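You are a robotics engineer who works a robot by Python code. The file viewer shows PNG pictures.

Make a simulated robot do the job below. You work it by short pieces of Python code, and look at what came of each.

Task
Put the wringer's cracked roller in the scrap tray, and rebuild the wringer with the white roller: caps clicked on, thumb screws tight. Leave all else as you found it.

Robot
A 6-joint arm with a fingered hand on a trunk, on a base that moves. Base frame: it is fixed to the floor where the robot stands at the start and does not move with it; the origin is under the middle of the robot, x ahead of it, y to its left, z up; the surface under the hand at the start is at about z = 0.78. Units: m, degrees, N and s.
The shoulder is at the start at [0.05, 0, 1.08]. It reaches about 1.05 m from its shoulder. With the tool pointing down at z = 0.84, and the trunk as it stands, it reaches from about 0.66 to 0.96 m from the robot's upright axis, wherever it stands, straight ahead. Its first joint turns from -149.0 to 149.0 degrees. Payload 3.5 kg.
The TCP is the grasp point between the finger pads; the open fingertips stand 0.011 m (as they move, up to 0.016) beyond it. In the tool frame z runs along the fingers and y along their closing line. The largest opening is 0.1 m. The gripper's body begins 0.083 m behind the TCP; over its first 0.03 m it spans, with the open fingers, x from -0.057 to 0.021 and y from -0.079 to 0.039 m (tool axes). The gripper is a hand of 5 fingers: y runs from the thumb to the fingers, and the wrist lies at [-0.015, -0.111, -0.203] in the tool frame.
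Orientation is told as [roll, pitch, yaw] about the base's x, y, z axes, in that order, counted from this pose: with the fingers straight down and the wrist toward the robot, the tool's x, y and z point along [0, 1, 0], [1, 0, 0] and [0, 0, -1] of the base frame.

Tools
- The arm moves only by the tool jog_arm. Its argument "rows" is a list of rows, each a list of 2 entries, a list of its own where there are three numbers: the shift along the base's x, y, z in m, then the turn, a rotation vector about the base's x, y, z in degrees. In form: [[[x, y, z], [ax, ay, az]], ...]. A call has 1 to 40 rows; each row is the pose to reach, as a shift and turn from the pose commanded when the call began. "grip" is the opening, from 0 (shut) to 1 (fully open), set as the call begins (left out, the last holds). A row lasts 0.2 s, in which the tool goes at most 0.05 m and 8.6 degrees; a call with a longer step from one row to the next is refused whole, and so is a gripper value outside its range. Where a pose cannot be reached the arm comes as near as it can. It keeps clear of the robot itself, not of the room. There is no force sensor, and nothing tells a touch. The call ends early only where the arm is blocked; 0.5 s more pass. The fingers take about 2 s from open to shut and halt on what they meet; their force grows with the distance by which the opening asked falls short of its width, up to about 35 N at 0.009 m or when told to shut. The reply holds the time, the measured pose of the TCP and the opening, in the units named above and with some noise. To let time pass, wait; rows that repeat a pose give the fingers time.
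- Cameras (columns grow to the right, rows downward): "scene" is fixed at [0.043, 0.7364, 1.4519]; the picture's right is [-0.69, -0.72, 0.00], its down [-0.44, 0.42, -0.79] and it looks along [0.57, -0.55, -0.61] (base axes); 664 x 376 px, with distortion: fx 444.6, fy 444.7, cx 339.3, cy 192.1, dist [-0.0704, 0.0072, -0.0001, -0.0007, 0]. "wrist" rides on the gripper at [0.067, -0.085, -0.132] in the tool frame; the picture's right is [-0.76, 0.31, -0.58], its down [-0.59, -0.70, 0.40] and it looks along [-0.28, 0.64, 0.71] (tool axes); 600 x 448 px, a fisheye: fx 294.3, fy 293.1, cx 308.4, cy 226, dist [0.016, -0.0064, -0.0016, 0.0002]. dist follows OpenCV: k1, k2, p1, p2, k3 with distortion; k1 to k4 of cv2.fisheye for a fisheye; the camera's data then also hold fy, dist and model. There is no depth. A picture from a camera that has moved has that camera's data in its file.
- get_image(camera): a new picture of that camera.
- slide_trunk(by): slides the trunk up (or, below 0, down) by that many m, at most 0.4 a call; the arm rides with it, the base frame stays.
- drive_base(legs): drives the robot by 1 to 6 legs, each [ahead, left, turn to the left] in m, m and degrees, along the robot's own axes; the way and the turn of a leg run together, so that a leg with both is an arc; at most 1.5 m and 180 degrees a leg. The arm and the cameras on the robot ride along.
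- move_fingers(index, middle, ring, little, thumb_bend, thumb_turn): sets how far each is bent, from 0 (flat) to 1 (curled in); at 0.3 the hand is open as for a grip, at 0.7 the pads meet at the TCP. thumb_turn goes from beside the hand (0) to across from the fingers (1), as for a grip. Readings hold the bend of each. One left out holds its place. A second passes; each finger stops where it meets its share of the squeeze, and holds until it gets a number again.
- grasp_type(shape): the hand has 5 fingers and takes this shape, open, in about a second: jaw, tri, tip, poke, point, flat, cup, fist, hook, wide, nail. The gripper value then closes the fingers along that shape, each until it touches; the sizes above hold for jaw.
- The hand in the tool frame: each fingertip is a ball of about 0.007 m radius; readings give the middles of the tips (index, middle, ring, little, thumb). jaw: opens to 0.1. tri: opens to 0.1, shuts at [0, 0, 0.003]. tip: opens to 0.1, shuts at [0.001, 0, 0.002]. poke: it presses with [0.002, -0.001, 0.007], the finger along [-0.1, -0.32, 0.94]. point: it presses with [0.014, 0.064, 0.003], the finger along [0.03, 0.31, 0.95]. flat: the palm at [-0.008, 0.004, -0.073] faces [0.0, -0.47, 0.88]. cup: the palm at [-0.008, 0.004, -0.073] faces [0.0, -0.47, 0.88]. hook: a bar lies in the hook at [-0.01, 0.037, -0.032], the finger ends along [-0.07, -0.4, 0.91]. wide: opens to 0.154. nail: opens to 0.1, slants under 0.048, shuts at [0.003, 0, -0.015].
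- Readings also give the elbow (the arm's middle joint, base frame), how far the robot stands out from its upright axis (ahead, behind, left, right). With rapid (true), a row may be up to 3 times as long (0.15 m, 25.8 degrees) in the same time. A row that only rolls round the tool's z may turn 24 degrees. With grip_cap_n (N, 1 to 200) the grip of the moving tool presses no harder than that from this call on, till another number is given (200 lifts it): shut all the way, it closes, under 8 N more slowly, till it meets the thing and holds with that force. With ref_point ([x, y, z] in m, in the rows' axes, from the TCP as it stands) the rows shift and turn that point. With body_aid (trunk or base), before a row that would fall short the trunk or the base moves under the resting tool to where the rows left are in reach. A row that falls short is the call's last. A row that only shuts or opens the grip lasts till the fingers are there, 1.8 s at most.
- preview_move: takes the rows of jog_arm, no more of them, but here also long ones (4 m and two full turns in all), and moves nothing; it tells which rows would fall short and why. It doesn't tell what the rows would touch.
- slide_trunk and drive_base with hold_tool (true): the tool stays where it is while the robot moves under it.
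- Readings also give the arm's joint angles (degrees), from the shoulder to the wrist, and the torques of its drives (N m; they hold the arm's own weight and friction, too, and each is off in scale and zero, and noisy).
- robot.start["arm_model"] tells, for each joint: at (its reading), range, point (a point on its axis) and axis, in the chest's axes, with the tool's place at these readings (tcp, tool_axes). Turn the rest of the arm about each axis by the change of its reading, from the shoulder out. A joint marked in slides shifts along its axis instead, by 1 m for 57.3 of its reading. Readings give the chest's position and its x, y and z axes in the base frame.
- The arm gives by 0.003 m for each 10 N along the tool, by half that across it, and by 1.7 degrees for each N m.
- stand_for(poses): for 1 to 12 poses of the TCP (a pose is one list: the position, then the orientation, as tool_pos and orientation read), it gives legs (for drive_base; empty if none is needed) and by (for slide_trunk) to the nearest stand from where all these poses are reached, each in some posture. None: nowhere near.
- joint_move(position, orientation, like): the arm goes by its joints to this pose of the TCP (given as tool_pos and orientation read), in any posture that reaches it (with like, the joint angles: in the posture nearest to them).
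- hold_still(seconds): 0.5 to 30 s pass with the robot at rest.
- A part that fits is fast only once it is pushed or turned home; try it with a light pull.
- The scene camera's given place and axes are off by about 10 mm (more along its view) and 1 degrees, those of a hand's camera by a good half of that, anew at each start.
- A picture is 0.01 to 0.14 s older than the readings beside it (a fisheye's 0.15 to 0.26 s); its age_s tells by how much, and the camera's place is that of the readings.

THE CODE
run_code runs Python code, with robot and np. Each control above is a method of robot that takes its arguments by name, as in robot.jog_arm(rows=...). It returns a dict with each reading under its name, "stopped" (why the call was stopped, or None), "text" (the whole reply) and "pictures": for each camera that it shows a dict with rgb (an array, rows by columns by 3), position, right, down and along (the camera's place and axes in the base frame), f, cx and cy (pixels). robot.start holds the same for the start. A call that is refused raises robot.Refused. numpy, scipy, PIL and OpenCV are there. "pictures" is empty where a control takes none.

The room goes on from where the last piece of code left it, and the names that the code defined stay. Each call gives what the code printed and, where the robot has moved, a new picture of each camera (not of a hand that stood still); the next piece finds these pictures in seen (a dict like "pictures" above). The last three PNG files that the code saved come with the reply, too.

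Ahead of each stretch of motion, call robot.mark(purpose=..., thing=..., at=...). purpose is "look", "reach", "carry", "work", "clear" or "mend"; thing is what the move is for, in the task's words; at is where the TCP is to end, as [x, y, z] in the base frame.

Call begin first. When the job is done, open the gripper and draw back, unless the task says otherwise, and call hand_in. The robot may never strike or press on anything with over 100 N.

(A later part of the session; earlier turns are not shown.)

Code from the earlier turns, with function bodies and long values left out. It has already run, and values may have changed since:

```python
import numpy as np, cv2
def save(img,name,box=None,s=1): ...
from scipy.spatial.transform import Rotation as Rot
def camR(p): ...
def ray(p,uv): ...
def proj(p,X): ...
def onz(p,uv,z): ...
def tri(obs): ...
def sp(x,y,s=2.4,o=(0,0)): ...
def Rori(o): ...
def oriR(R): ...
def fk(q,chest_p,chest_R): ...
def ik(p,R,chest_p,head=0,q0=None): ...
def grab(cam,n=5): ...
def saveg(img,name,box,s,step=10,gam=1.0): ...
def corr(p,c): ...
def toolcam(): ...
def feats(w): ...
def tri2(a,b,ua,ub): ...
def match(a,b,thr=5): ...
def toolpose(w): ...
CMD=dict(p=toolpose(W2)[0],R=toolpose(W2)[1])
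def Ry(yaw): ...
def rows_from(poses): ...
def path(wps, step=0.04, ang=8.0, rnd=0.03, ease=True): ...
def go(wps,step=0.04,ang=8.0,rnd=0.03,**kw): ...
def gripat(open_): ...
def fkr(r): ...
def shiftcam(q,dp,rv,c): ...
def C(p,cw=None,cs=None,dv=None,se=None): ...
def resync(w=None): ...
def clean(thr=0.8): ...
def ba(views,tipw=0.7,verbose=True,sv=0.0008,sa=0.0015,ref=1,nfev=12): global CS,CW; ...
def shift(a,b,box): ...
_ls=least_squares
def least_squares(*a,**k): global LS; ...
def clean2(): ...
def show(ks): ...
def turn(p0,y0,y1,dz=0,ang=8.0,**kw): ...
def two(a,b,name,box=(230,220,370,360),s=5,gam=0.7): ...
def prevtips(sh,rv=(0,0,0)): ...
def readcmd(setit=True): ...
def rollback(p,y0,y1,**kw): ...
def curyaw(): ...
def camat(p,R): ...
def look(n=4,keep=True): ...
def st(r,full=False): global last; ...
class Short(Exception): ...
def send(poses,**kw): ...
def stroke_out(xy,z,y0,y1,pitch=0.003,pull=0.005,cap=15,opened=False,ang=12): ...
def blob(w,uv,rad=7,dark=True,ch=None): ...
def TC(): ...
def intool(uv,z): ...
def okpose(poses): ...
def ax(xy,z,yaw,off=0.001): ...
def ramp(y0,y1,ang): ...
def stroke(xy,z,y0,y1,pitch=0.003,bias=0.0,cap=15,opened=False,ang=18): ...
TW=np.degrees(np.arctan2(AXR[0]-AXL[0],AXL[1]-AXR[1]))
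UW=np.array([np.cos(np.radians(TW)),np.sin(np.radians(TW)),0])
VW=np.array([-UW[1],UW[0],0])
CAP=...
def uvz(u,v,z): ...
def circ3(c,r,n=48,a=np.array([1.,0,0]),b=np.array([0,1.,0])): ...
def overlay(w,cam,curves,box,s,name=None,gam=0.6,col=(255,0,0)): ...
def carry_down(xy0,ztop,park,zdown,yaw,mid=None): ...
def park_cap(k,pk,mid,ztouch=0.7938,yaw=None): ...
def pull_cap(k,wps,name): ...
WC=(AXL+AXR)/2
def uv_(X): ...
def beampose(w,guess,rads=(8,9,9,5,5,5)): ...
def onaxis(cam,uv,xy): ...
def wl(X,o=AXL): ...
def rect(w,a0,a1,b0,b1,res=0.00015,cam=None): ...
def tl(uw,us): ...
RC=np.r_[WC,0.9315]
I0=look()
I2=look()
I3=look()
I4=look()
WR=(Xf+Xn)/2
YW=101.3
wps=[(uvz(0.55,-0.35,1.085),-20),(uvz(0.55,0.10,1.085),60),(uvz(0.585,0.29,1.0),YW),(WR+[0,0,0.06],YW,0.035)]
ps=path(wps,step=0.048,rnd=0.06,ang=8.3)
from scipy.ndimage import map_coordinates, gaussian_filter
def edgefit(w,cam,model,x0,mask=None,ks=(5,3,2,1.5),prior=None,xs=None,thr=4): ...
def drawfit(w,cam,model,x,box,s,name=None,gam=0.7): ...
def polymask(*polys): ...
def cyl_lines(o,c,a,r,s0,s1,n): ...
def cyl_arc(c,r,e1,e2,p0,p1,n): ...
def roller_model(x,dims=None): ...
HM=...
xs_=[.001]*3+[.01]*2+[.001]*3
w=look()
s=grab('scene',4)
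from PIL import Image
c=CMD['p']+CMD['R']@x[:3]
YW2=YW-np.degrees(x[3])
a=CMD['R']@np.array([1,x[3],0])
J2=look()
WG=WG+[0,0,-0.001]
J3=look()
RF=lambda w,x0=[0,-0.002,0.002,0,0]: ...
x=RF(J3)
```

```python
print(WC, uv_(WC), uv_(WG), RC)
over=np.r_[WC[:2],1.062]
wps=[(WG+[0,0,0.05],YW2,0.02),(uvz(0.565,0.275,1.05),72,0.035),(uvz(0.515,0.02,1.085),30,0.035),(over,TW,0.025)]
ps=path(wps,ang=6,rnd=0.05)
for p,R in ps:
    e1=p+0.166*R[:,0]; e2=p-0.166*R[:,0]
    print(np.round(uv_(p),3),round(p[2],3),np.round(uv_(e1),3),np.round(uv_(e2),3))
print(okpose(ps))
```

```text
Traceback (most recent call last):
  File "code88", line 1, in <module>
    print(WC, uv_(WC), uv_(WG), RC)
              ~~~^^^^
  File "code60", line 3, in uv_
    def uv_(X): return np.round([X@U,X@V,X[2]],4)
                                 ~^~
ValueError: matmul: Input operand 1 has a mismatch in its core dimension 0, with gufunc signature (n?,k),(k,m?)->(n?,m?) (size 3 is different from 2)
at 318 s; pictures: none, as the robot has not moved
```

```python
print(WC, uv_(WG), RC)
over=np.r_[WC[:2],1.062]
wps=[(WG+[0,0,0.05],YW2,0.02),(uvz(0.565,0.275,1.05),72,0.035),(uvz(0.515,0.02,1.085),30,0.035),(over,TW,0.025)]
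ps=path(wps,ang=6,rnd=0.05)
for p,R in ps:
    e1=p+0.166*R[:,0]; e2=p-0.166*R[:,0]
    print(np.round(uv_(p),3),np.round(uv_(e1),3),np.round(uv_(e2),3))
print(okpose(ps))
```

```text
[ 0.5228 -0.0071] [0.5911 0.3134 0.8145] [ 0.5228 -0.0071  0.9315]
[0.591 0.313 0.824] [0.425 0.322 0.824] [0.757 0.304 0.824]
[0.591 0.313 0.844] [0.425 0.322 0.844] [0.757 0.304 0.844]
[0.59  0.312 0.863] [0.425 0.321 0.863] [0.756 0.303 0.863]
[0.587 0.307 0.896] [0.422 0.33  0.896] [0.751 0.284 0.896]
[0.582 0.3   0.929] [0.42  0.337 0.929] [0.744 0.263 0.929]
[0.577 0.293 0.962] [0.42  0.345 0.962] [0.735 0.242 0.962]
[0.573 0.286 0.996] [0.42  0.352 0.996] [0.725 0.221 0.996]
[0.568 0.276 1.026] [0.422 0.355 1.026] [0.714 0.198 1.026]
[0.562 0.258 1.046] [0.424 0.349 1.046] [0.701 0.166 1.046]
[0.556 0.23  1.056] [0.427 0.334 1.056] [0.685 0.125 1.056]
[0.55  0.196 1.061] [0.431 0.313 1.061] [0.668 0.08  1.061]
[0.543 0.163 1.065] [0.436 0.29  1.065] [0.65  0.036 1.065]
[0.536 0.13  1.07 ] [0.443 0.267 1.07 ] [ 0.63  -0.007  1.07 ]
[0.53  0.096 1.074] [0.45  0.242 1.074] [ 0.61  -0.049  1.074]
[0.524 0.063 1.079] [0.457 0.215 1.079] [ 0.59  -0.089  1.079]
[0.518 0.03  1.081] [0.467 0.188 1.081] [ 0.569 -0.128  1.081]
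[0.515 0.003 1.081] [0.473 0.164 1.081] [ 0.556 -0.158  1.081]
[ 0.513 -0.021  1.079] [0.479 0.141 1.079] [ 0.546 -0.184  1.079]
[ 0.511 -0.045  1.075] [0.485 0.119 1.075] [ 0.537 -0.209  1.075]
[ 0.51  -0.069  1.071] [0.492 0.096 1.071] [ 0.528 -0.234  1.071]
[ 0.508 -0.094  1.068] [0.498 0.072 1.068] [ 0.519 -0.259  1.068]
[ 0.507 -0.118  1.064] [0.505 0.048 1.064] [ 0.509 -0.284  1.064]
[ 0.506 -0.13   1.062] [0.508 0.036 1.062] [ 0.505 -0.296  1.062]
(True, 'every row is in reach')
at 318 s; pictures: scene, wrist
```

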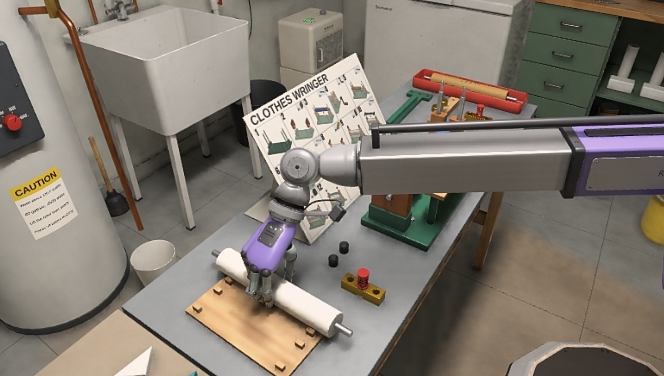

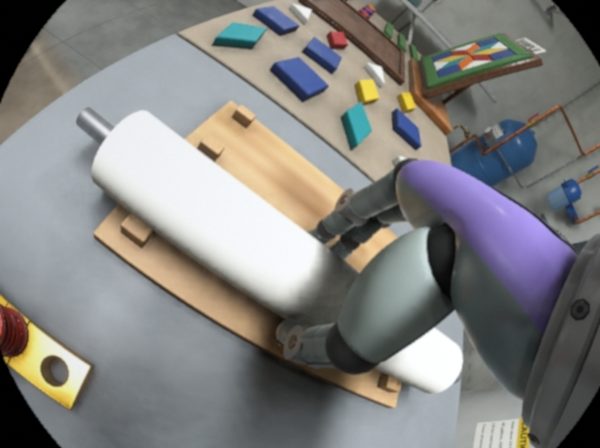

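```python
robot.mark(purpose='carry',thing='white roller',at=list(RC))
send(ps)
K1=look()
x=RF(K1); print(np.round(x[:3]*1000,1),np.round(x[3:5],4),np.round(x[5:]*1000,1),edgefit.info[2]); xK1=x
drawfit(K1,TC(),roller_model,x,(50,80,500,440),2.6,'f.png')
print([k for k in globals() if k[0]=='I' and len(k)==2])
for k in ('I0','I1','I2','I3','I4'):
    if k in globals(): print(k,globals()[k]['cp'],globals()[k]['tp'],globals()[k].get('stand'))
```

```text
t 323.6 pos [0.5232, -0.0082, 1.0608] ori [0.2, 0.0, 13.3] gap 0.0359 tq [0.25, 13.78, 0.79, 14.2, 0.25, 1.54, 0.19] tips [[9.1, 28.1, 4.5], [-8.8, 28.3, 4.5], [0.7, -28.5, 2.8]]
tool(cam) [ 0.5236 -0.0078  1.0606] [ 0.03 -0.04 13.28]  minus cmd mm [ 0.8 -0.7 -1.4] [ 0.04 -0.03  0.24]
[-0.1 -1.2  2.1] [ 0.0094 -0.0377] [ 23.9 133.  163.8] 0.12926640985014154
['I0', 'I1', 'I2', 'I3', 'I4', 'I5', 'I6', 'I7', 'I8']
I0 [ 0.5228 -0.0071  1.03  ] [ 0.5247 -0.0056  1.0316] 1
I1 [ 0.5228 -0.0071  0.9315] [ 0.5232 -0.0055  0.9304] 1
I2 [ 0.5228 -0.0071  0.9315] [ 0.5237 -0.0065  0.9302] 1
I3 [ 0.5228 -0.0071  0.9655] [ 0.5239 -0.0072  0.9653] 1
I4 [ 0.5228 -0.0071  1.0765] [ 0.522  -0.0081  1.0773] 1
at 324 s; pictures: scene, wrist, f.png
```

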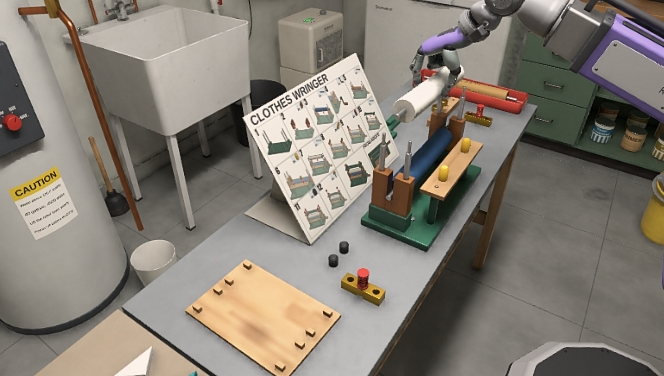

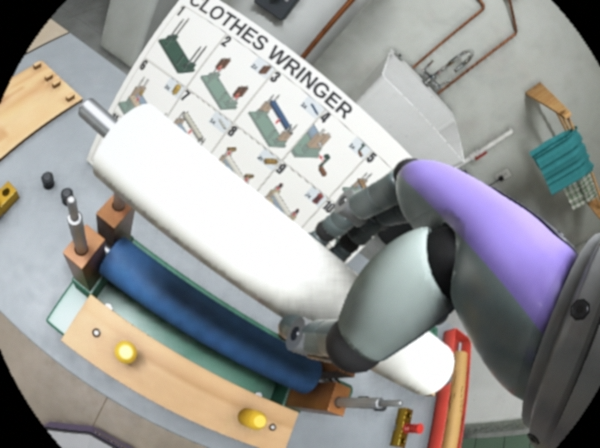

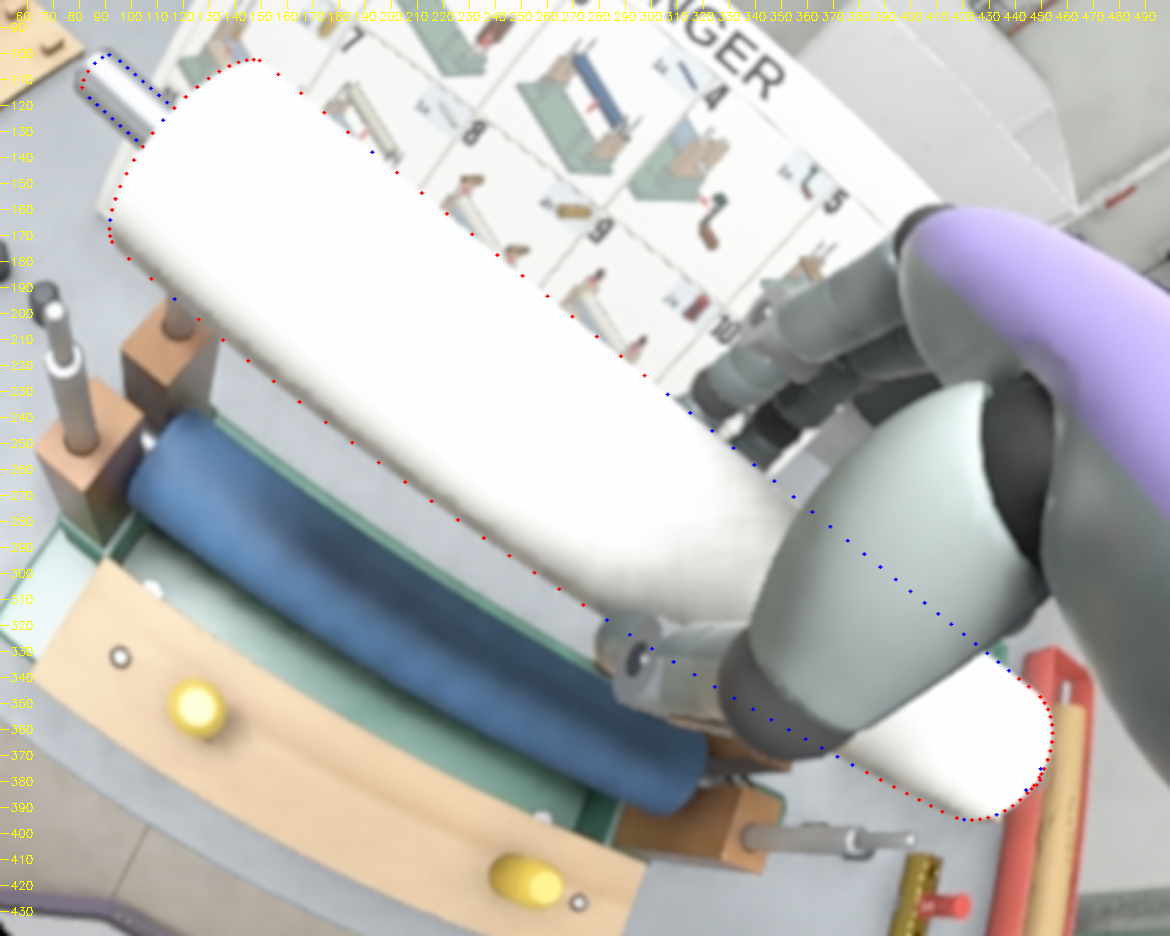

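```python
Image.fromarray(np.vstack([saveg(x['rgbf'],None,(30,170,450,448),2.6,gam=0.9) for x in (I4,K1)])).save('f.png')
for k in ('I0','I2','I3','I4'):
    w=globals()[k]; print(k, np.round(oriR(w['tR']),2))
```

```text
I0 [ 0.18 -0.14 13.04]
I2 [ 0.17 -0.08 13.11]
I3 [ 0.15 -0.04 13.05]
I4 [ 0.16 -0.08 13.06]
at 324 s; pictures: f.png
```

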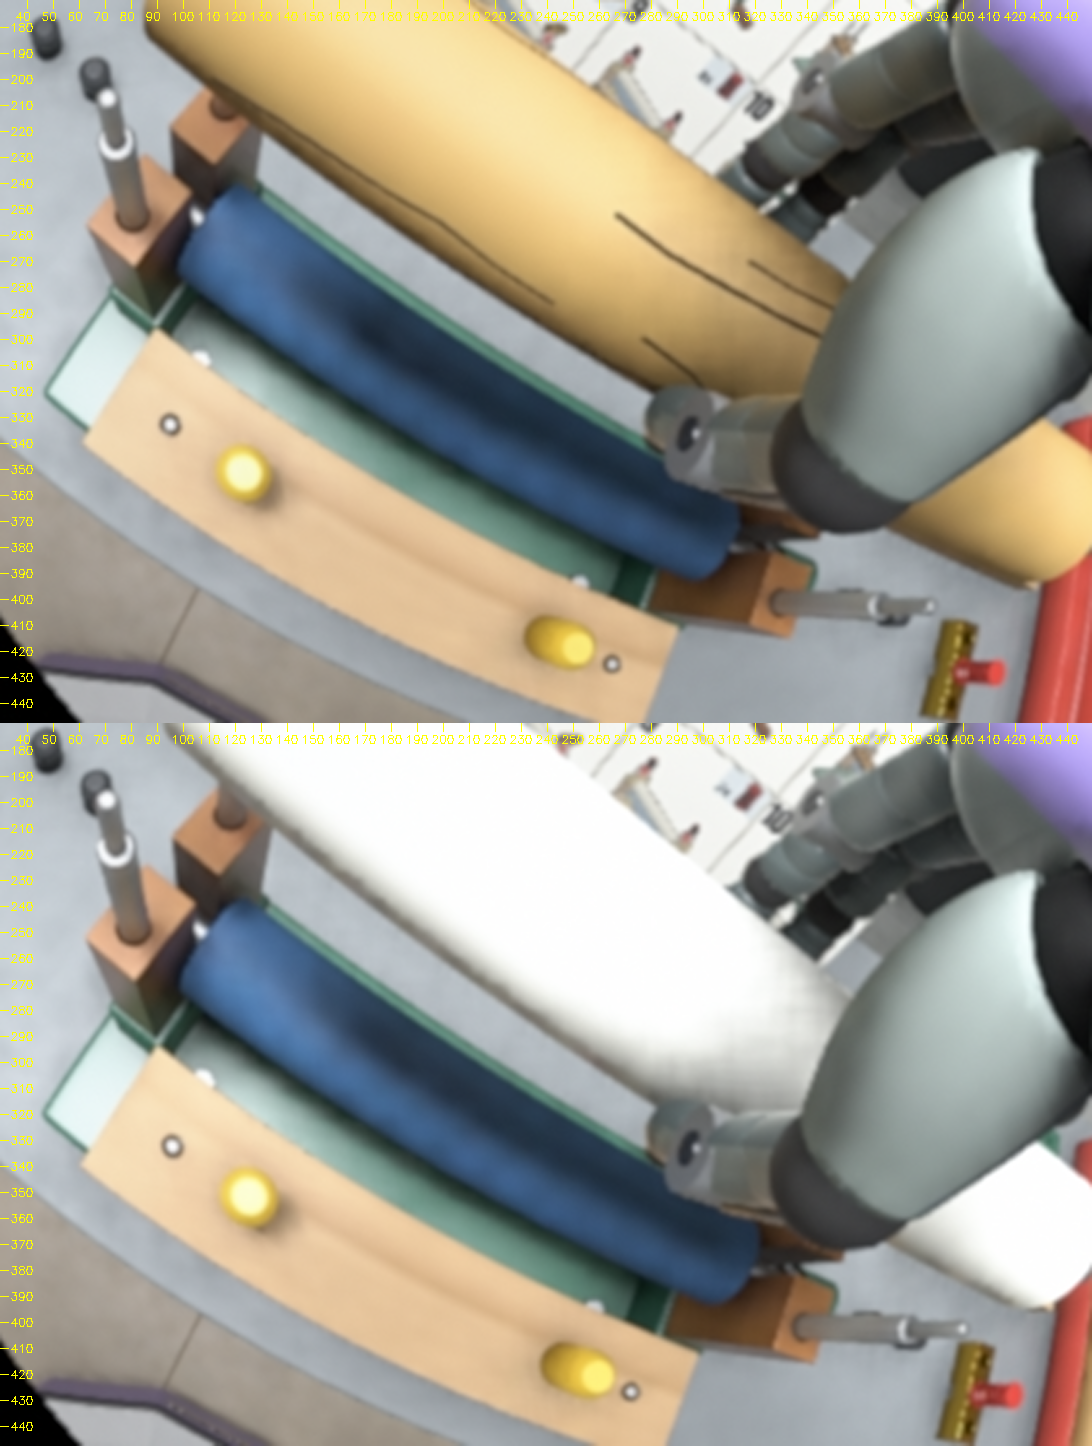

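```python
feat=[('bsL',(94.5,332.5),(95.5,332),0.90,5),('bsR',(264.5,424.5),(271.5,426.5),0.90,4),('ykL',(123,350.5),(125,351),0.93,8),('ykR',(251,418.5),(259,420.3),0.93,7),
      ('LF',(70.5,207),(70,198.5),1.0175,5),('RF',(387,402.5),(399,402),1.0175,3),('baseL',(106,307),(107.5,306.5),0.80,5),('baseR',(252,393),(257.5,394),0.80,4)]
ca=camat(I4['cp'],I4['cR']); cb=camat(K1['cp'],K1['cR'])
Xs=[];uvs=[]
for n,a,b,z,r_ in feat:
    if n.startswith('bs'):
        ua=blob(I4,a,3)[0]; ub=blob(K1,b,3)[0]
    else:
        ua=blob(I4,a,r_)[0]; ub=blob(K1,b,r_)[0]
    X=onz(ca,ua,z); Xb=onz(cb,ub,z); Xs.append(X); uvs.append(ub)
    print(n,np.round(ua,1),np.round(ub,1),uv_(X),'d uv mm',np.round((uv_(Xb)-uv_(X))*1000,1))
Xs=np.array(Xs);uvs=np.array(uvs); c0=np.r_[WC,0.93]
def f(x): return (proj(cb,(Xs-c0)@Rot.from_rotvec([0,0,x[3]]).as_matrix().T+c0+x[:3])-uvs).ravel()
s_=_ls(f,np.zeros(4),loss='soft_l1',f_scale=0.3); print('world shift uvz mm',uv_(s_.x[:3])*1000,'yaw',np.degrees(s_.x[3]),np.round(s_.fun,1))
def f6(x): return (proj(cb,(Xs-c0)@Rot.from_rotvec(x[3:]).as_matrix().T+c0+x[:3])-uvs).ravel()
s6=_ls(f6,np.zeros(6),loss='soft_l1',f_scale=0.3); print('6dof',uv_(s6.x[:3])*1000,np.degrees(s6.x[3:]),np.round(s6.fun,1))
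print(CAP['LF']['xy'],Xs[4],CAP['RF']['xy'],Xs[5])
```

```text
bsL [ 95.  332.8] [ 95.8 332.4] [ 0.4296 -0.0273  0.9   ] d uv mm [ 0.4 -2.1  0. ]
bsR [265.1 425. ] [272.3 426.8] [ 0.4273 -0.2284  0.9   ] d uv mm [ 0.6 -1.1  0. ]
ykL [123.1 351. ] [125.2 351.4] [ 0.4294 -0.0597  0.93  ] d uv mm [ 0.3 -1.7  0. ]
ykR [251.7 418.8] [259.4 420.9] [ 0.4278 -0.1959  0.93  ] d uv mm [ 0.4 -1.2  0. ]
LF [ 71.  207.4] [ 70.7 199.1] [0.4806 0.0225 1.0175] d uv mm [-0.6 -2.1  0. ]
RF [387.5 402.9] [399.7 402.5] [ 0.4772 -0.2793  1.0175] d uv mm [0.2 0.1 0. ]
baseL [106.1 309. ] [108.1 306.7] [ 0.4675 -0.0127  0.8   ] d uv mm [ 2.3 -2.2  0. ]
baseR [251.4 395.4] [256.7 396.1] [ 0.4639 -0.245   0.8   ] d uv mm [ 0.7 -1.3  0. ]
world shift uvz mm [ 0.4 -1.7 -1.3] yaw 0.09495013587906818 [-0.2  0.1 -0.  -0.   0.1  0.1 -0.1 -0.1  0.5 -0.1  0.1 -0.1 -1.1  1.3 -0.2  0.1]
6dof [ 0.5 -1.6 -1.2] [-0.0842 -0.2553  0.0432] [-0.  -0.1  0.  -0.1  0.  -0.1 -0.2 -0.2  0.1  0.1  0.2  0.3 -0.6  1.   0.1 -0.2]
[0.4616 0.1331] [0.4618 0.1349 1.0175] [ 0.5294 -0.1598] [ 0.5295 -0.1592  1.0175]
at 324 s; pictures: none, as the robot has not moved
```

```python
names=[f_[0] for f_ in feat]; 
def findf(w,Xs,names,sh=np.zeros(3),use=None):
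    cam=camat(w['cp'],w['cR']); out={}
    for n,X in zip(names,Xs):
        if use is not None and n not in use: continue
        g=proj(cam,(X+sh)[None])[0]
        if not (12<g[0]<588 and 12<g[1]<438): continue
        d=np.linalg.norm(X-cam['position']); sc=0.33/d
        r_=int(round({'bs':3,'yk':8,'LF':4.5,'RF':4}.get(n[:2],4)*max(1,sc*0.9)))
        if g[1]+r_+3>447: continue
        # brightest spot near the guess
        G=gaussian_filter(w['rgbf'].min(2),1.0); u0,v0=int(round(g[0])),int(round(g[1])); k=3
        sub=G[v0-k:v0+k+1,u0-k:u0+k+1]; iy,ix=np.unravel_index(sub.argmax(),sub.shape)
        try: out[n]=blob(w,(u0-k+ix,v0-k+iy),r_)[0]
        except Exception as e: pass
    return out
use=['bsL','bsR','ykL','ykR','LF','RF']
views={'I0':I0,'I3':I3,'I2':I2,'I4':I4,'K1':K1}
obs={k:findf(w,Xs,names,use=use) for k,w in views.items()}
ims=[]
for k,w in views.items():
    im=saveg(w['rgbf'],None,(0,100,600,448),1.2,step=0)
    for n,q in obs[k].items(): cv2.circle(im,tuple(np.round(((q-[0,100])+.5)*1.2-.5).astype(int).tolist()),2,(255,0,0),-1)
    ims.append(im); print(k,{n:np.round(q,1).tolist() for n,q in obs[k].items()})
ims.append(np.zeros_like(ims[0]))
Image.fromarray(np.vstack([np.hstack(ims[i:i+2]) for i in (0,2,4)])).save('f.png')
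```

```text
I0 {'bsL': [92.6, 331.4], 'bsR': [286.8, 433.1], 'ykL': [125.5, 352.9], 'ykR': [275.1, 427.8], 'LF': [65.6, 174.3], 'RF': [427.9, 403.7]}
I3 {'bsL': [83.5, 319.6], 'ykL': [127.6, 348.1], 'LF': [58.9, 69.3], 'RF': [504.7, 394.9]}
I2 {'bsL': [76.4, 312.1], 'ykL': [129.1, 345.8], 'RF': [547.4, 386.6]}
I4 {'bsL': [95.0, 332.8], 'bsR': [265.1, 425.0], 'ykL': [123.0, 351.0], 'ykR': [251.6, 418.7], 'LF': [71.9, 207.2], 'RF': [387.6, 402.9]}
K1 {'bsL': [95.8, 332.4], 'bsR': [272.3, 426.8], 'ykL': [125.2, 351.3], 'ykR': [259.4, 420.9], 'LF': [74.4, 197.9], 'RF': [399.7, 402.5]}
at 324 s; pictures: f.png
```

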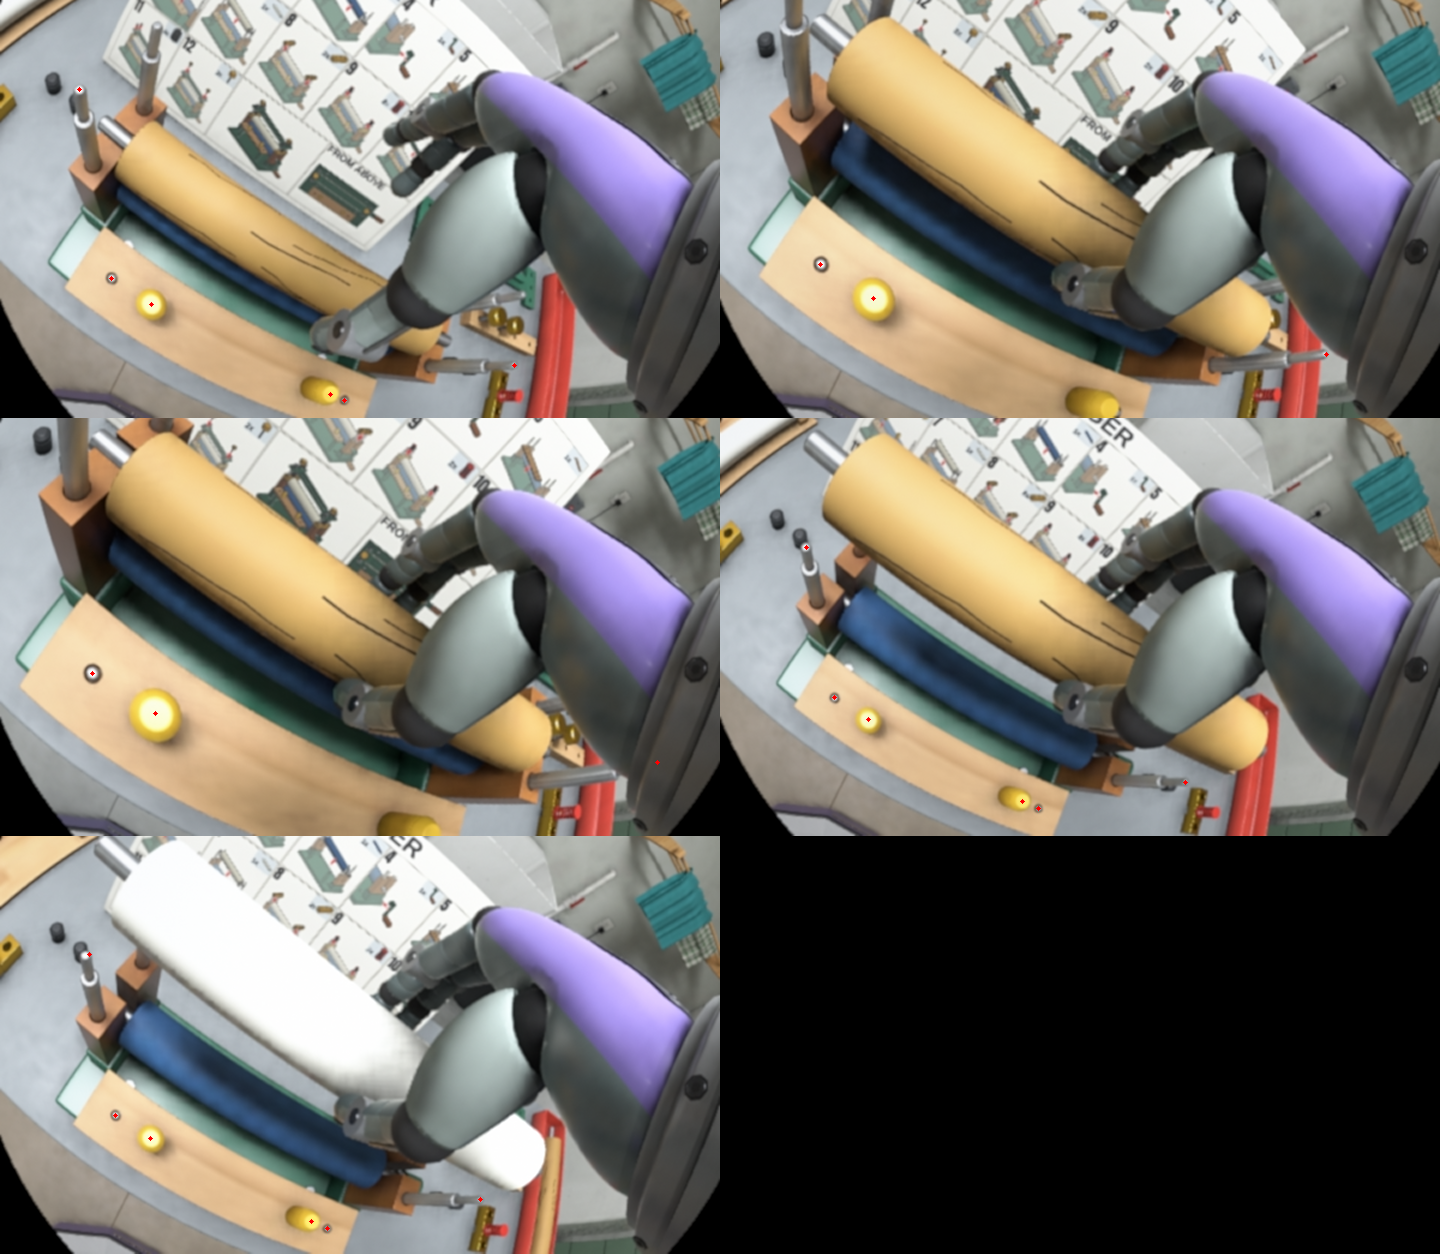

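```python
obs['K1']['LF']=np.array([70.5,198.9]); obs['I4']['LF']=np.array([70.8,207.2]); obs['I0']['LF']=np.array([65.5,174.4])
obs['I3'].pop('LF'); obs['I3'].pop('RF'); obs['I2'].pop('RF')
vn=list(views); X0=np.array([Xs[names.index(n)] for n in use])
def vpose(w,d): return w['cp']+d[:3],Rot.from_rotvec(d[3:]).as_matrix()@w['cR']
def fb(x):
    X=x[:18].reshape(6,3); r=[]
    for i,k in enumerate(vn):
        d=x[18+6*i:24+6*i]; cam=camat(*vpose(views[k],d))
        for n,q in obs[k].items(): r+=list((proj(cam,X[use.index(n)][None])[0]-q)/0.25)
        r+=list(d[:3]/(np.array([.003,.003,.001]) if k=='K1' else 0.0008))+list(d[3:]/np.radians([0.12,0.12,0.3 if k=='K1' else 0.12]))
    return np.array(r)
sb=_ls(fb,np.r_[X0.ravel(),np.zeros(6*len(vn))],loss='soft_l1',x_scale=0.001)
FX=dict(zip(use,sb.x[:18].reshape(6,3))); 
for n in use: print(n,FX[n],uv_(FX[n]))
DV={k:sb.x[18+6*i:24+6*i] for i,k in enumerate(vn)}
for k in vn: print(k,uv_(DV[k][:3])*1000,np.round(np.degrees(DV[k][3:]),2))
print(np.round(np.abs(sb.fun).max(),1))
for k,x0 in (('I0',[0,-0.0015,0.1017,0,0]),('I1',[0,-0.0015,0.002,0,0]),('I2',[0.0009,-0.0028,0.0026,0,0])):
    w=globals()[k]; x=RF(w,x0); p,R=vpose(w,DV.get(k,DV['I2'])); c=p+R@x[:3]; a=R@np.array([1,x[3],x[4]])
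    print(k,'seat centre - WC (UW,VW) mm',np.round([(c[:2]-WC)@UW[:2]*1000,(c[:2]-WC)@VW[:2]*1000],1),round(c[2],4),'yaw',round(np.degrees(np.arctan2(a[1],a[0]))-90,2),'slope',round(a[2],4))
m=(FX['LF']+FX['RF'])/2; d=FX['LF']-FX['RF']; print('rods mid',np.round([(m[:2]-WC)@UW[:2]*1000,(m[:2]-WC)@VW[:2]*1000],1),np.degrees(np.arctan2(d[1],d[0]))-90,np.linalg.norm(d))
```

```text
bsL [0.4235 0.0723 0.9023] [ 0.4286 -0.0293  0.9023]
bsR [ 0.4719 -0.135   0.8777] [ 0.4269 -0.2422  0.8777]
ykL [0.4306 0.0412 0.9355] [ 0.4283 -0.0612  0.9355]
ykR [ 0.4632 -0.0979  0.9163] [ 0.4272 -0.204   0.9163]
LF [0.4635 0.1395 1.005 ] [0.4833 0.0266 1.005 ]
RF [ 0.5351 -0.1724  1.0064] [ 0.4796 -0.2934  1.0064]
I0 [0.6 0.8 0.1] [ 0.05 -0.01 -0.01]
I3 [-0.1  0.1 -0.4] [-0.04 -0.01  0.01]
I2 [ 0.4 -0.   0.2] [ 0.02  0.   -0.02]
I4 [-0.9 -1.3 -0.2] [-0.07 -0.01  0.03]
K1 [-1.3  0.1  0.3] [ 0.01  0.05 -0.07]
1.9
I0 seat centre - WC (UW,VW) mm [-0.7  0.9] 0.928 yaw 13.05 slope -0.0092
I1 seat centre - WC (UW,VW) mm [-0.4 -1.8] 0.9257 yaw 13.73 slope 0.0274
I2 seat centre - WC (UW,VW) mm [-2.4  1. ] 0.9291 yaw 12.83 slope -0.0091
rods mid [-25.   -3.8] 12.930703978388578 0.319978282385901
at 324 s; pictures: none, as the robot has not moved
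```

```python
UW3=np.r_[UW[:2],0]; VW3=np.r_[VW[:2],0]; WC3=np.r_[WC,0]
def align(a_tool,target,R0):
    a=R0@a_tool; a/=np.linalg.norm(a); t=target/np.linalg.norm(target); v=np.cross(a,t)
    return Rot.from_rotvec(v/np.linalg.norm(v)*np.arcsin(np.linalg.norm(v))).as_matrix()@R0
tgt=Ry(TW)@np.array([1,0.001,0.007])
Rr=align(np.array([1,xK1[3],xK1[4]]),tgt,Ry(TW)); print(oriR(Rr))
seat=WC3-0.0007*UW3-0.0004*VW3
p=seat+[0,0,0.9635]-Rr@xK1[:3]
go([(p+[0,0,0.05],Rr,0.025),(p,Rr,0.02)],ang=3)
K2=look(); x=RF(K2,xK1[:5]); print(np.round(x[:3]*1000,1),np.round(x[3:5],4),np.round(x[5:]*1000,1),edgefit.info[2]); xK2=x
Image.fromarray(np.vstack([np.hstack([saveg(w['rgbf'],None,(40,80,200,260),4,gam=0.8),saveg(w['rgbf'],None,(340,268,520,448),4,gam=0.6)]) for w in (I3,K2)])).save('f.png')
```

```text
[-2.5615  0.0166 13.5113]
t 325.1 pos [0.5249, -0.0064, 0.9672] ori [-2.5, 0.1, 13.6] gap 0.0358 tq [0.36, 14.8, 1.68, 5.42, 0.17, 1.44, 0.19] tips [[9.1, 28.1, 4.5], [-8.8, 28.3, 4.5], [-0.2, -27.3, 2.9]]
tool(cam) [ 0.5245 -0.0064  0.966 ] [-2.58 -0.1  13.71]  minus cmd mm [1.1 0.7 0.4] [ 0.01 -0.12  0.2 ]
[-0.9 -1.4  2.1] [-0.0044 -0.0498] [ 24.1 133.  166. ] 0.1552157921320974
at 325 s; pictures: scene, wrist, f.png
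```

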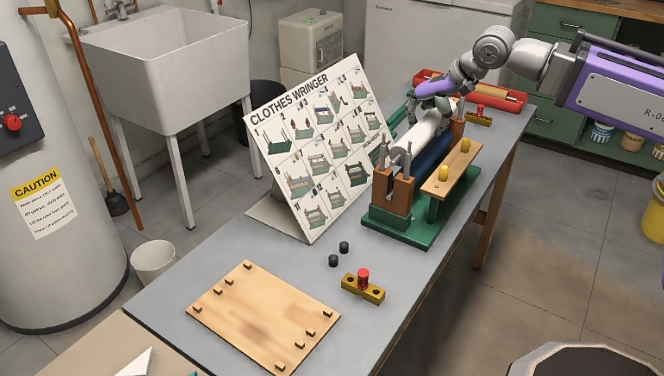

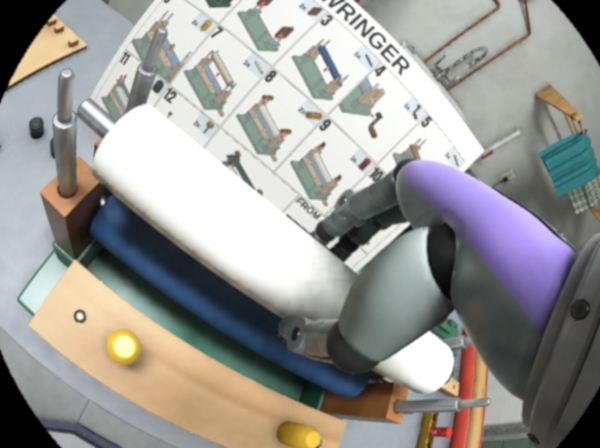

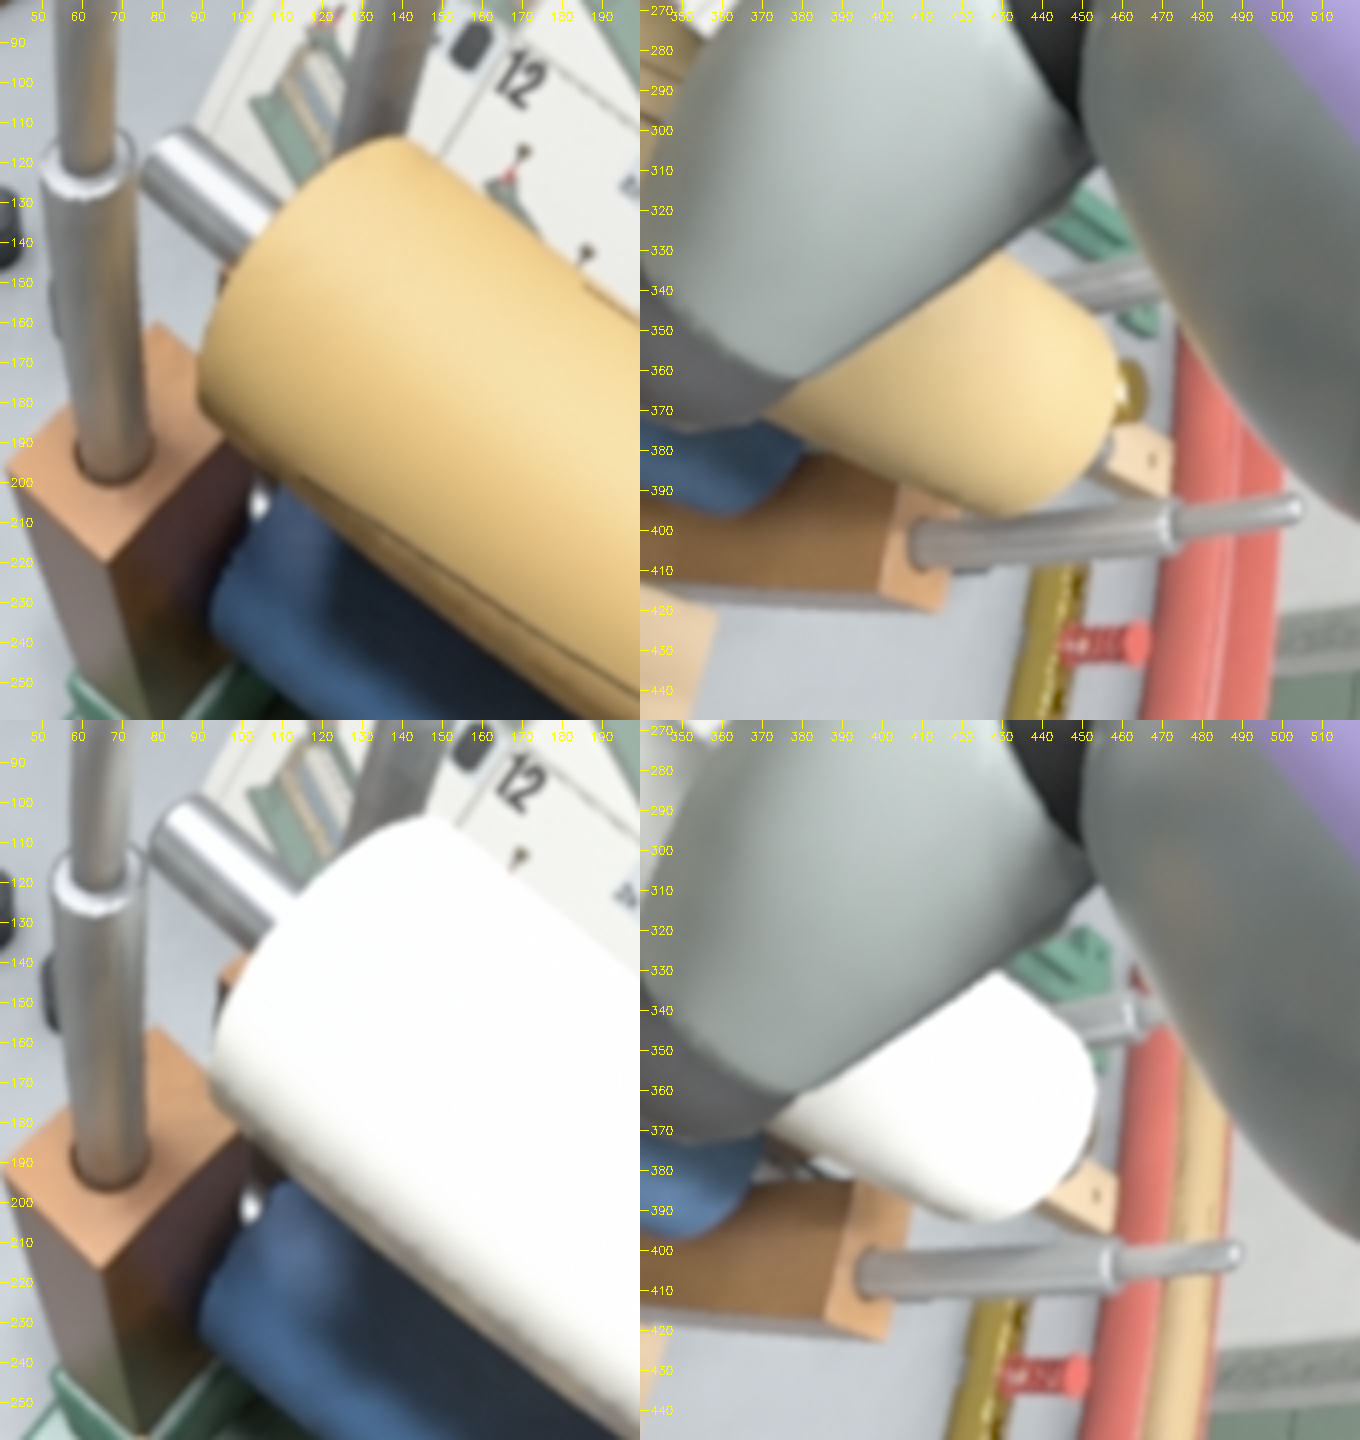

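```python
ca=camat(I3['cp'],I3['cR']); cb=camat(K2['cp'],K2['cR'])
pairs=[('bsL',blob(I3,(83.5,319.6),3)[0],blob(K2,(80,316),3)[0],0.90),('ykL',blob(I3,(127.6,348.1),12)[0],blob(K2,(123,347),12)[0],0.93),
('corL',(66,219.3),(65,216),0.934),('corL2',(41,196),(40.5,191.5),0.934),('corL3',(78.5,160),(78.5,156.3),0.934),('RFtip',(503,394.3),(487,400.8),1.0175),('corR',(413.5,420),(400.5,422),0.934),('corR2',(398.5,415.5),(385.5,418),0.934)]
Xa=np.array([onz(ca,np.array(a,float),z) for n,a,b,z in pairs]); ub=np.array([b for n,a,b,z in pairs],float)
for (n,a,b,z),X in zip(pairs,Xa): print(n,np.round(a,1),np.round(b,1),uv_(X),np.round((uv_(onz(cb,np.array(b,float),z))-uv_(X))*1000,1))
def f6(x): return np.r_[(proj(cb,(Xa-c0)@Rot.from_rotvec(x[3:]).as_matrix().T+c0+x[:3])-ub).ravel()/0.4,x[3:]/np.radians(0.25),x[2]/0.001]
s6=_ls(f6,np.zeros(6),loss='soft_l1',x_scale=0.001); print('6dof',uv_(s6.x[:3])*1000,np.degrees(s6.x[3:]),np.round(s6.fun*0.4,1))
for nm,w,x0 in (('I3',I3,[0,-0.002,0.003,0,0.01]),('K2',K2,xK2[:5]),('K1',K1,xK2[:5])):
    x=RF(w,x0); c=w['cp']+w['cR']@x[:3]; a=w['cR']@np.array([1,x[3],x[4]])
    print(nm,np.round(x[:3]*1000,1),np.round(x[3:5],4),'centre',np.round([(c-WC3)@UW3*1000,(c-WC3)@VW3*1000],1),round(c[2],4),'yaw',round(np.degrees(np.arctan2(a[1],a[0]))-90,2),'slope',round(a[2],4))
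    if nm=='K2': drawfit(K2,TC(),roller_model,x,(50,80,500,420),2.8,'f.png')
```

```text
bsL [ 83.5 319.6] [ 79.4 315.8] [ 0.4288 -0.0288  0.9   ] [-0.2 -1.   0. ]
ykL [127.7 348.2] [123.8 345.9] [ 0.4286 -0.0614  0.93  ] [-0.3  0.   0. ]
corL [ 66.  219.3] [ 65 216] [0.4645 0.0078 0.934 ] [-1.1 -2.5  0. ]
corL2 [ 41 196] [ 40.5 191.5] [0.4647 0.0306 0.934 ] [-1.  -3.3  0. ]
corL3 [ 78.5 160. ] [ 78.5 156.3] [0.4982 0.0305 0.934 ] [-2.3 -3.4  0. ]
RFtip [503.  394.3] [487.  400.8] [ 0.4774 -0.2827  1.0175] [-5.6 18.2  0. ]
corR [413.5 420. ] [400.5 422. ] [ 0.4622 -0.2875  0.934 ] [-2.   7.2  0. ]
corR2 [398.5 415.5] [385.5 418. ] [ 0.4619 -0.2651  0.934 ] [-2.7  6.9  0. ]
6dof [-0.3 -0.6 -5.7] [ 0.0824 -0.0045 -0.2556] [ 0.  -0.2  0.1  0.1 -0.   0.  -0.2  0.1  0.1 -0.   1.2 -0.1 -0.5  0.4 -0.  -0.4  0.1 -0.  -0.4 -2.3]
I3 [ 1.1 -3.5  3.4] [0.0114 0.0184] centre [-3.5  1.1] 0.9621 yaw 12.38 slope -0.0184
K2 [-0.9 -1.1  2.6] [-0.0035 -0.0485] centre [-0.6 -1.2] 0.963 yaw 13.71 slope 0.0038
K1 [-0.1 -1.3  2. ] [ 0.0093 -0.0376] centre [-1.3 -0.1] 1.06 yaw 12.5 slope 0.0376
at 325 s; pictures: f.png
```

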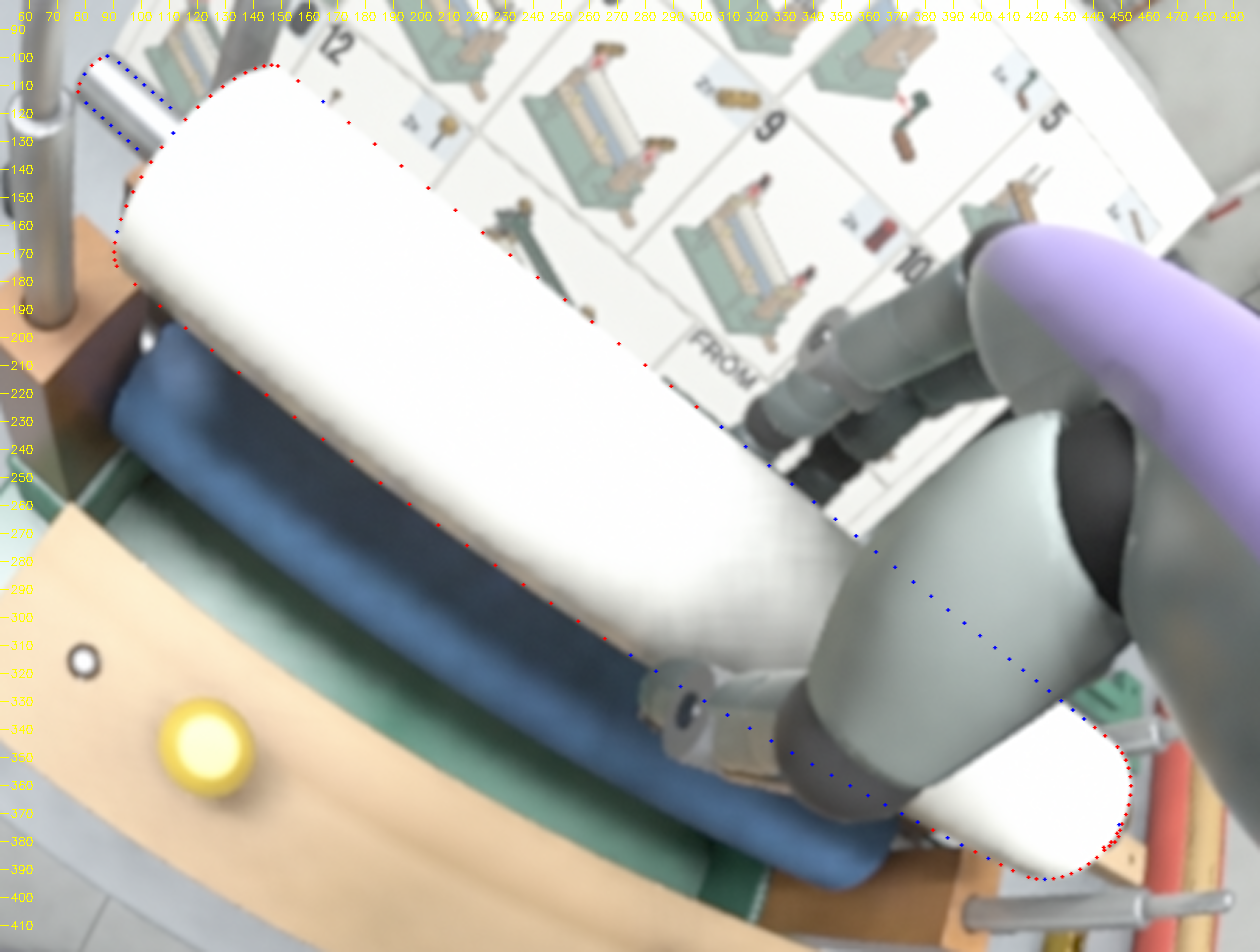

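```python
K2b=look()
print(shift(K2,K2b,(40,160,110,230)),shift(K2,K2b,(380,390,500,425)),shift(K2,K2b,(70,90,160,150)), K2.get('age_s'),K2b.get('age_s'))
x=RF(K2b,xK2[:5]); print(np.round(x[:3]*1000,1),np.round(x[3:5],4))
```

```text
tool(cam) [ 0.5245 -0.0064  0.966 ] [-2.58 -0.1  13.71]  minus cmd mm [1.1 0.7 0.4] [ 0.01 -0.12  0.2 ]
(array([-0.,  0.], dtype=float32), 1.0) (array([0., 0.], dtype=float32), 1.0) (array([0.01, 0.02], dtype=float32), 0.999) 0.222 0.222
[-0.8 -1.2  2.6] [-0.0032 -0.0477]
at 325 s; pictures: none, as the robot has not moved
```

```python
r=robot.hold_still(seconds=0.5); st(r)
K3=look()
print(shift(K2,K3,(40,160,110,230)),shift(K2,K3,(380,390,500,425)),shift(K2,K3,(70,90,160,150)), K3.get('age_s'))
x=RF(K3,xK2[:5]); print(np.round(x[:3]*1000,1),np.round(x[3:5],4)); xK3=x
```

```text
t 325.6 pos [0.5249, -0.0064, 0.9676] ori [-2.5, 0.1, 13.6] gap 0.0358 tq [-0.15, 13.69, 1.31, 6.01, 0.22, 1.51, 0.13] tips [[9.1, 28.1, 4.5], [-8.8, 28.3, 4.5], [-0.2, -27.3, 2.9]]
tool(cam) [ 0.5244 -0.0064  0.9664] [-2.58 -0.09 13.71]  minus cmd mm [1.  0.7 0.8] [ 0.   -0.11  0.2 ]
(array([-0.16, -2.06], dtype=float32), 0.993) (array([ 1.49, -0.29], dtype=float32), 0.928) (array([ 0.33, -0.57], dtype=float32), 0.979) 0.196
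[-0.7 -1.2  2.6] [-0.0025 -0.0496]
at 326 s; pictures: scene, wrist
```

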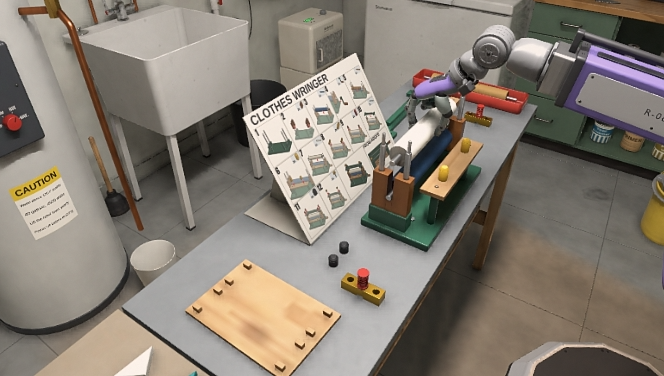

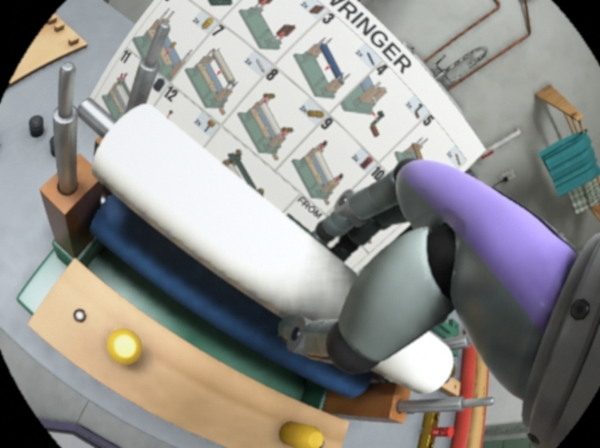

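```python
tgt=Ry(12.8)@np.array([1,0.0,0.004])
Rr=align(np.array([1,xK3[3],xK3[4]]),tgt,Ry(12.8)); print(oriR(Rr))
seat=WC3-0.0015*UW3-0.0003*VW3
p=seat+[0,0,0.928]-Rr@xK3[:3]; print(p)
send([(p+[0,0,dz],Rr) for dz in (0.031,0.025,0.018,0.012,0.007,0.003,0.0,0.0)])
import time; time.sleep(0.3)
K4=look(); print(K4.get('age_s'))
x=RF(K4,xK3[:5]); print(np.round(x[:3]*1000,1),np.round(x[3:5],4)); xK4=x
c=K4['cp']+K4['cR']@x[:3]; a=K4['cR']@np.array([1,x[3],x[4]])
print('centre',np.round([(c-WC3)@UW3*1000,(c-WC3)@VW3*1000],1),round(c[2],4),'yaw',round(np.degrees(np.arctan2(a[1],a[0]))-90,2),'slope',round(a[2],4))
Image.fromarray(np.vstack([np.hstack([saveg(w['rgbf'],None,(20,80,180,260),4,gam=0.8),saveg(w['rgbf'],None,(340,268,520,448),4,gam=0.6)]) for w in (I2,K4)])).save('f.png')
```

```text
[-3.0706 -0.0045 12.6547]
[ 0.5223 -0.0066  0.9305]
t 327.6 pos [0.5226, -0.0059, 0.932] ori [-2.8, -0.3, 12.7] gap 0.0354 tq [-0.38, 13.56, 0.78, 2.89, 0.14, 1.55, 0.19] tips [[9.1, 28.1, 4.5], [-8.8, 28.3, 4.5], [-0.2, -27.3, 2.9]]
tool(cam) [ 0.5222 -0.0055  0.9319] [-3.02 -0.26 12.74]  minus cmd mm [-0.2  1.1  1.4] [ 0.11 -0.24  0.09]
0.211
[-0.4 -0.9  3. ] [-0.0014 -0.0468]
centre [-1.2  0. ] 0.9275 yaw 12.74 slope -0.0068
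at 328 s; pictures: scene, wrist, f.png
```

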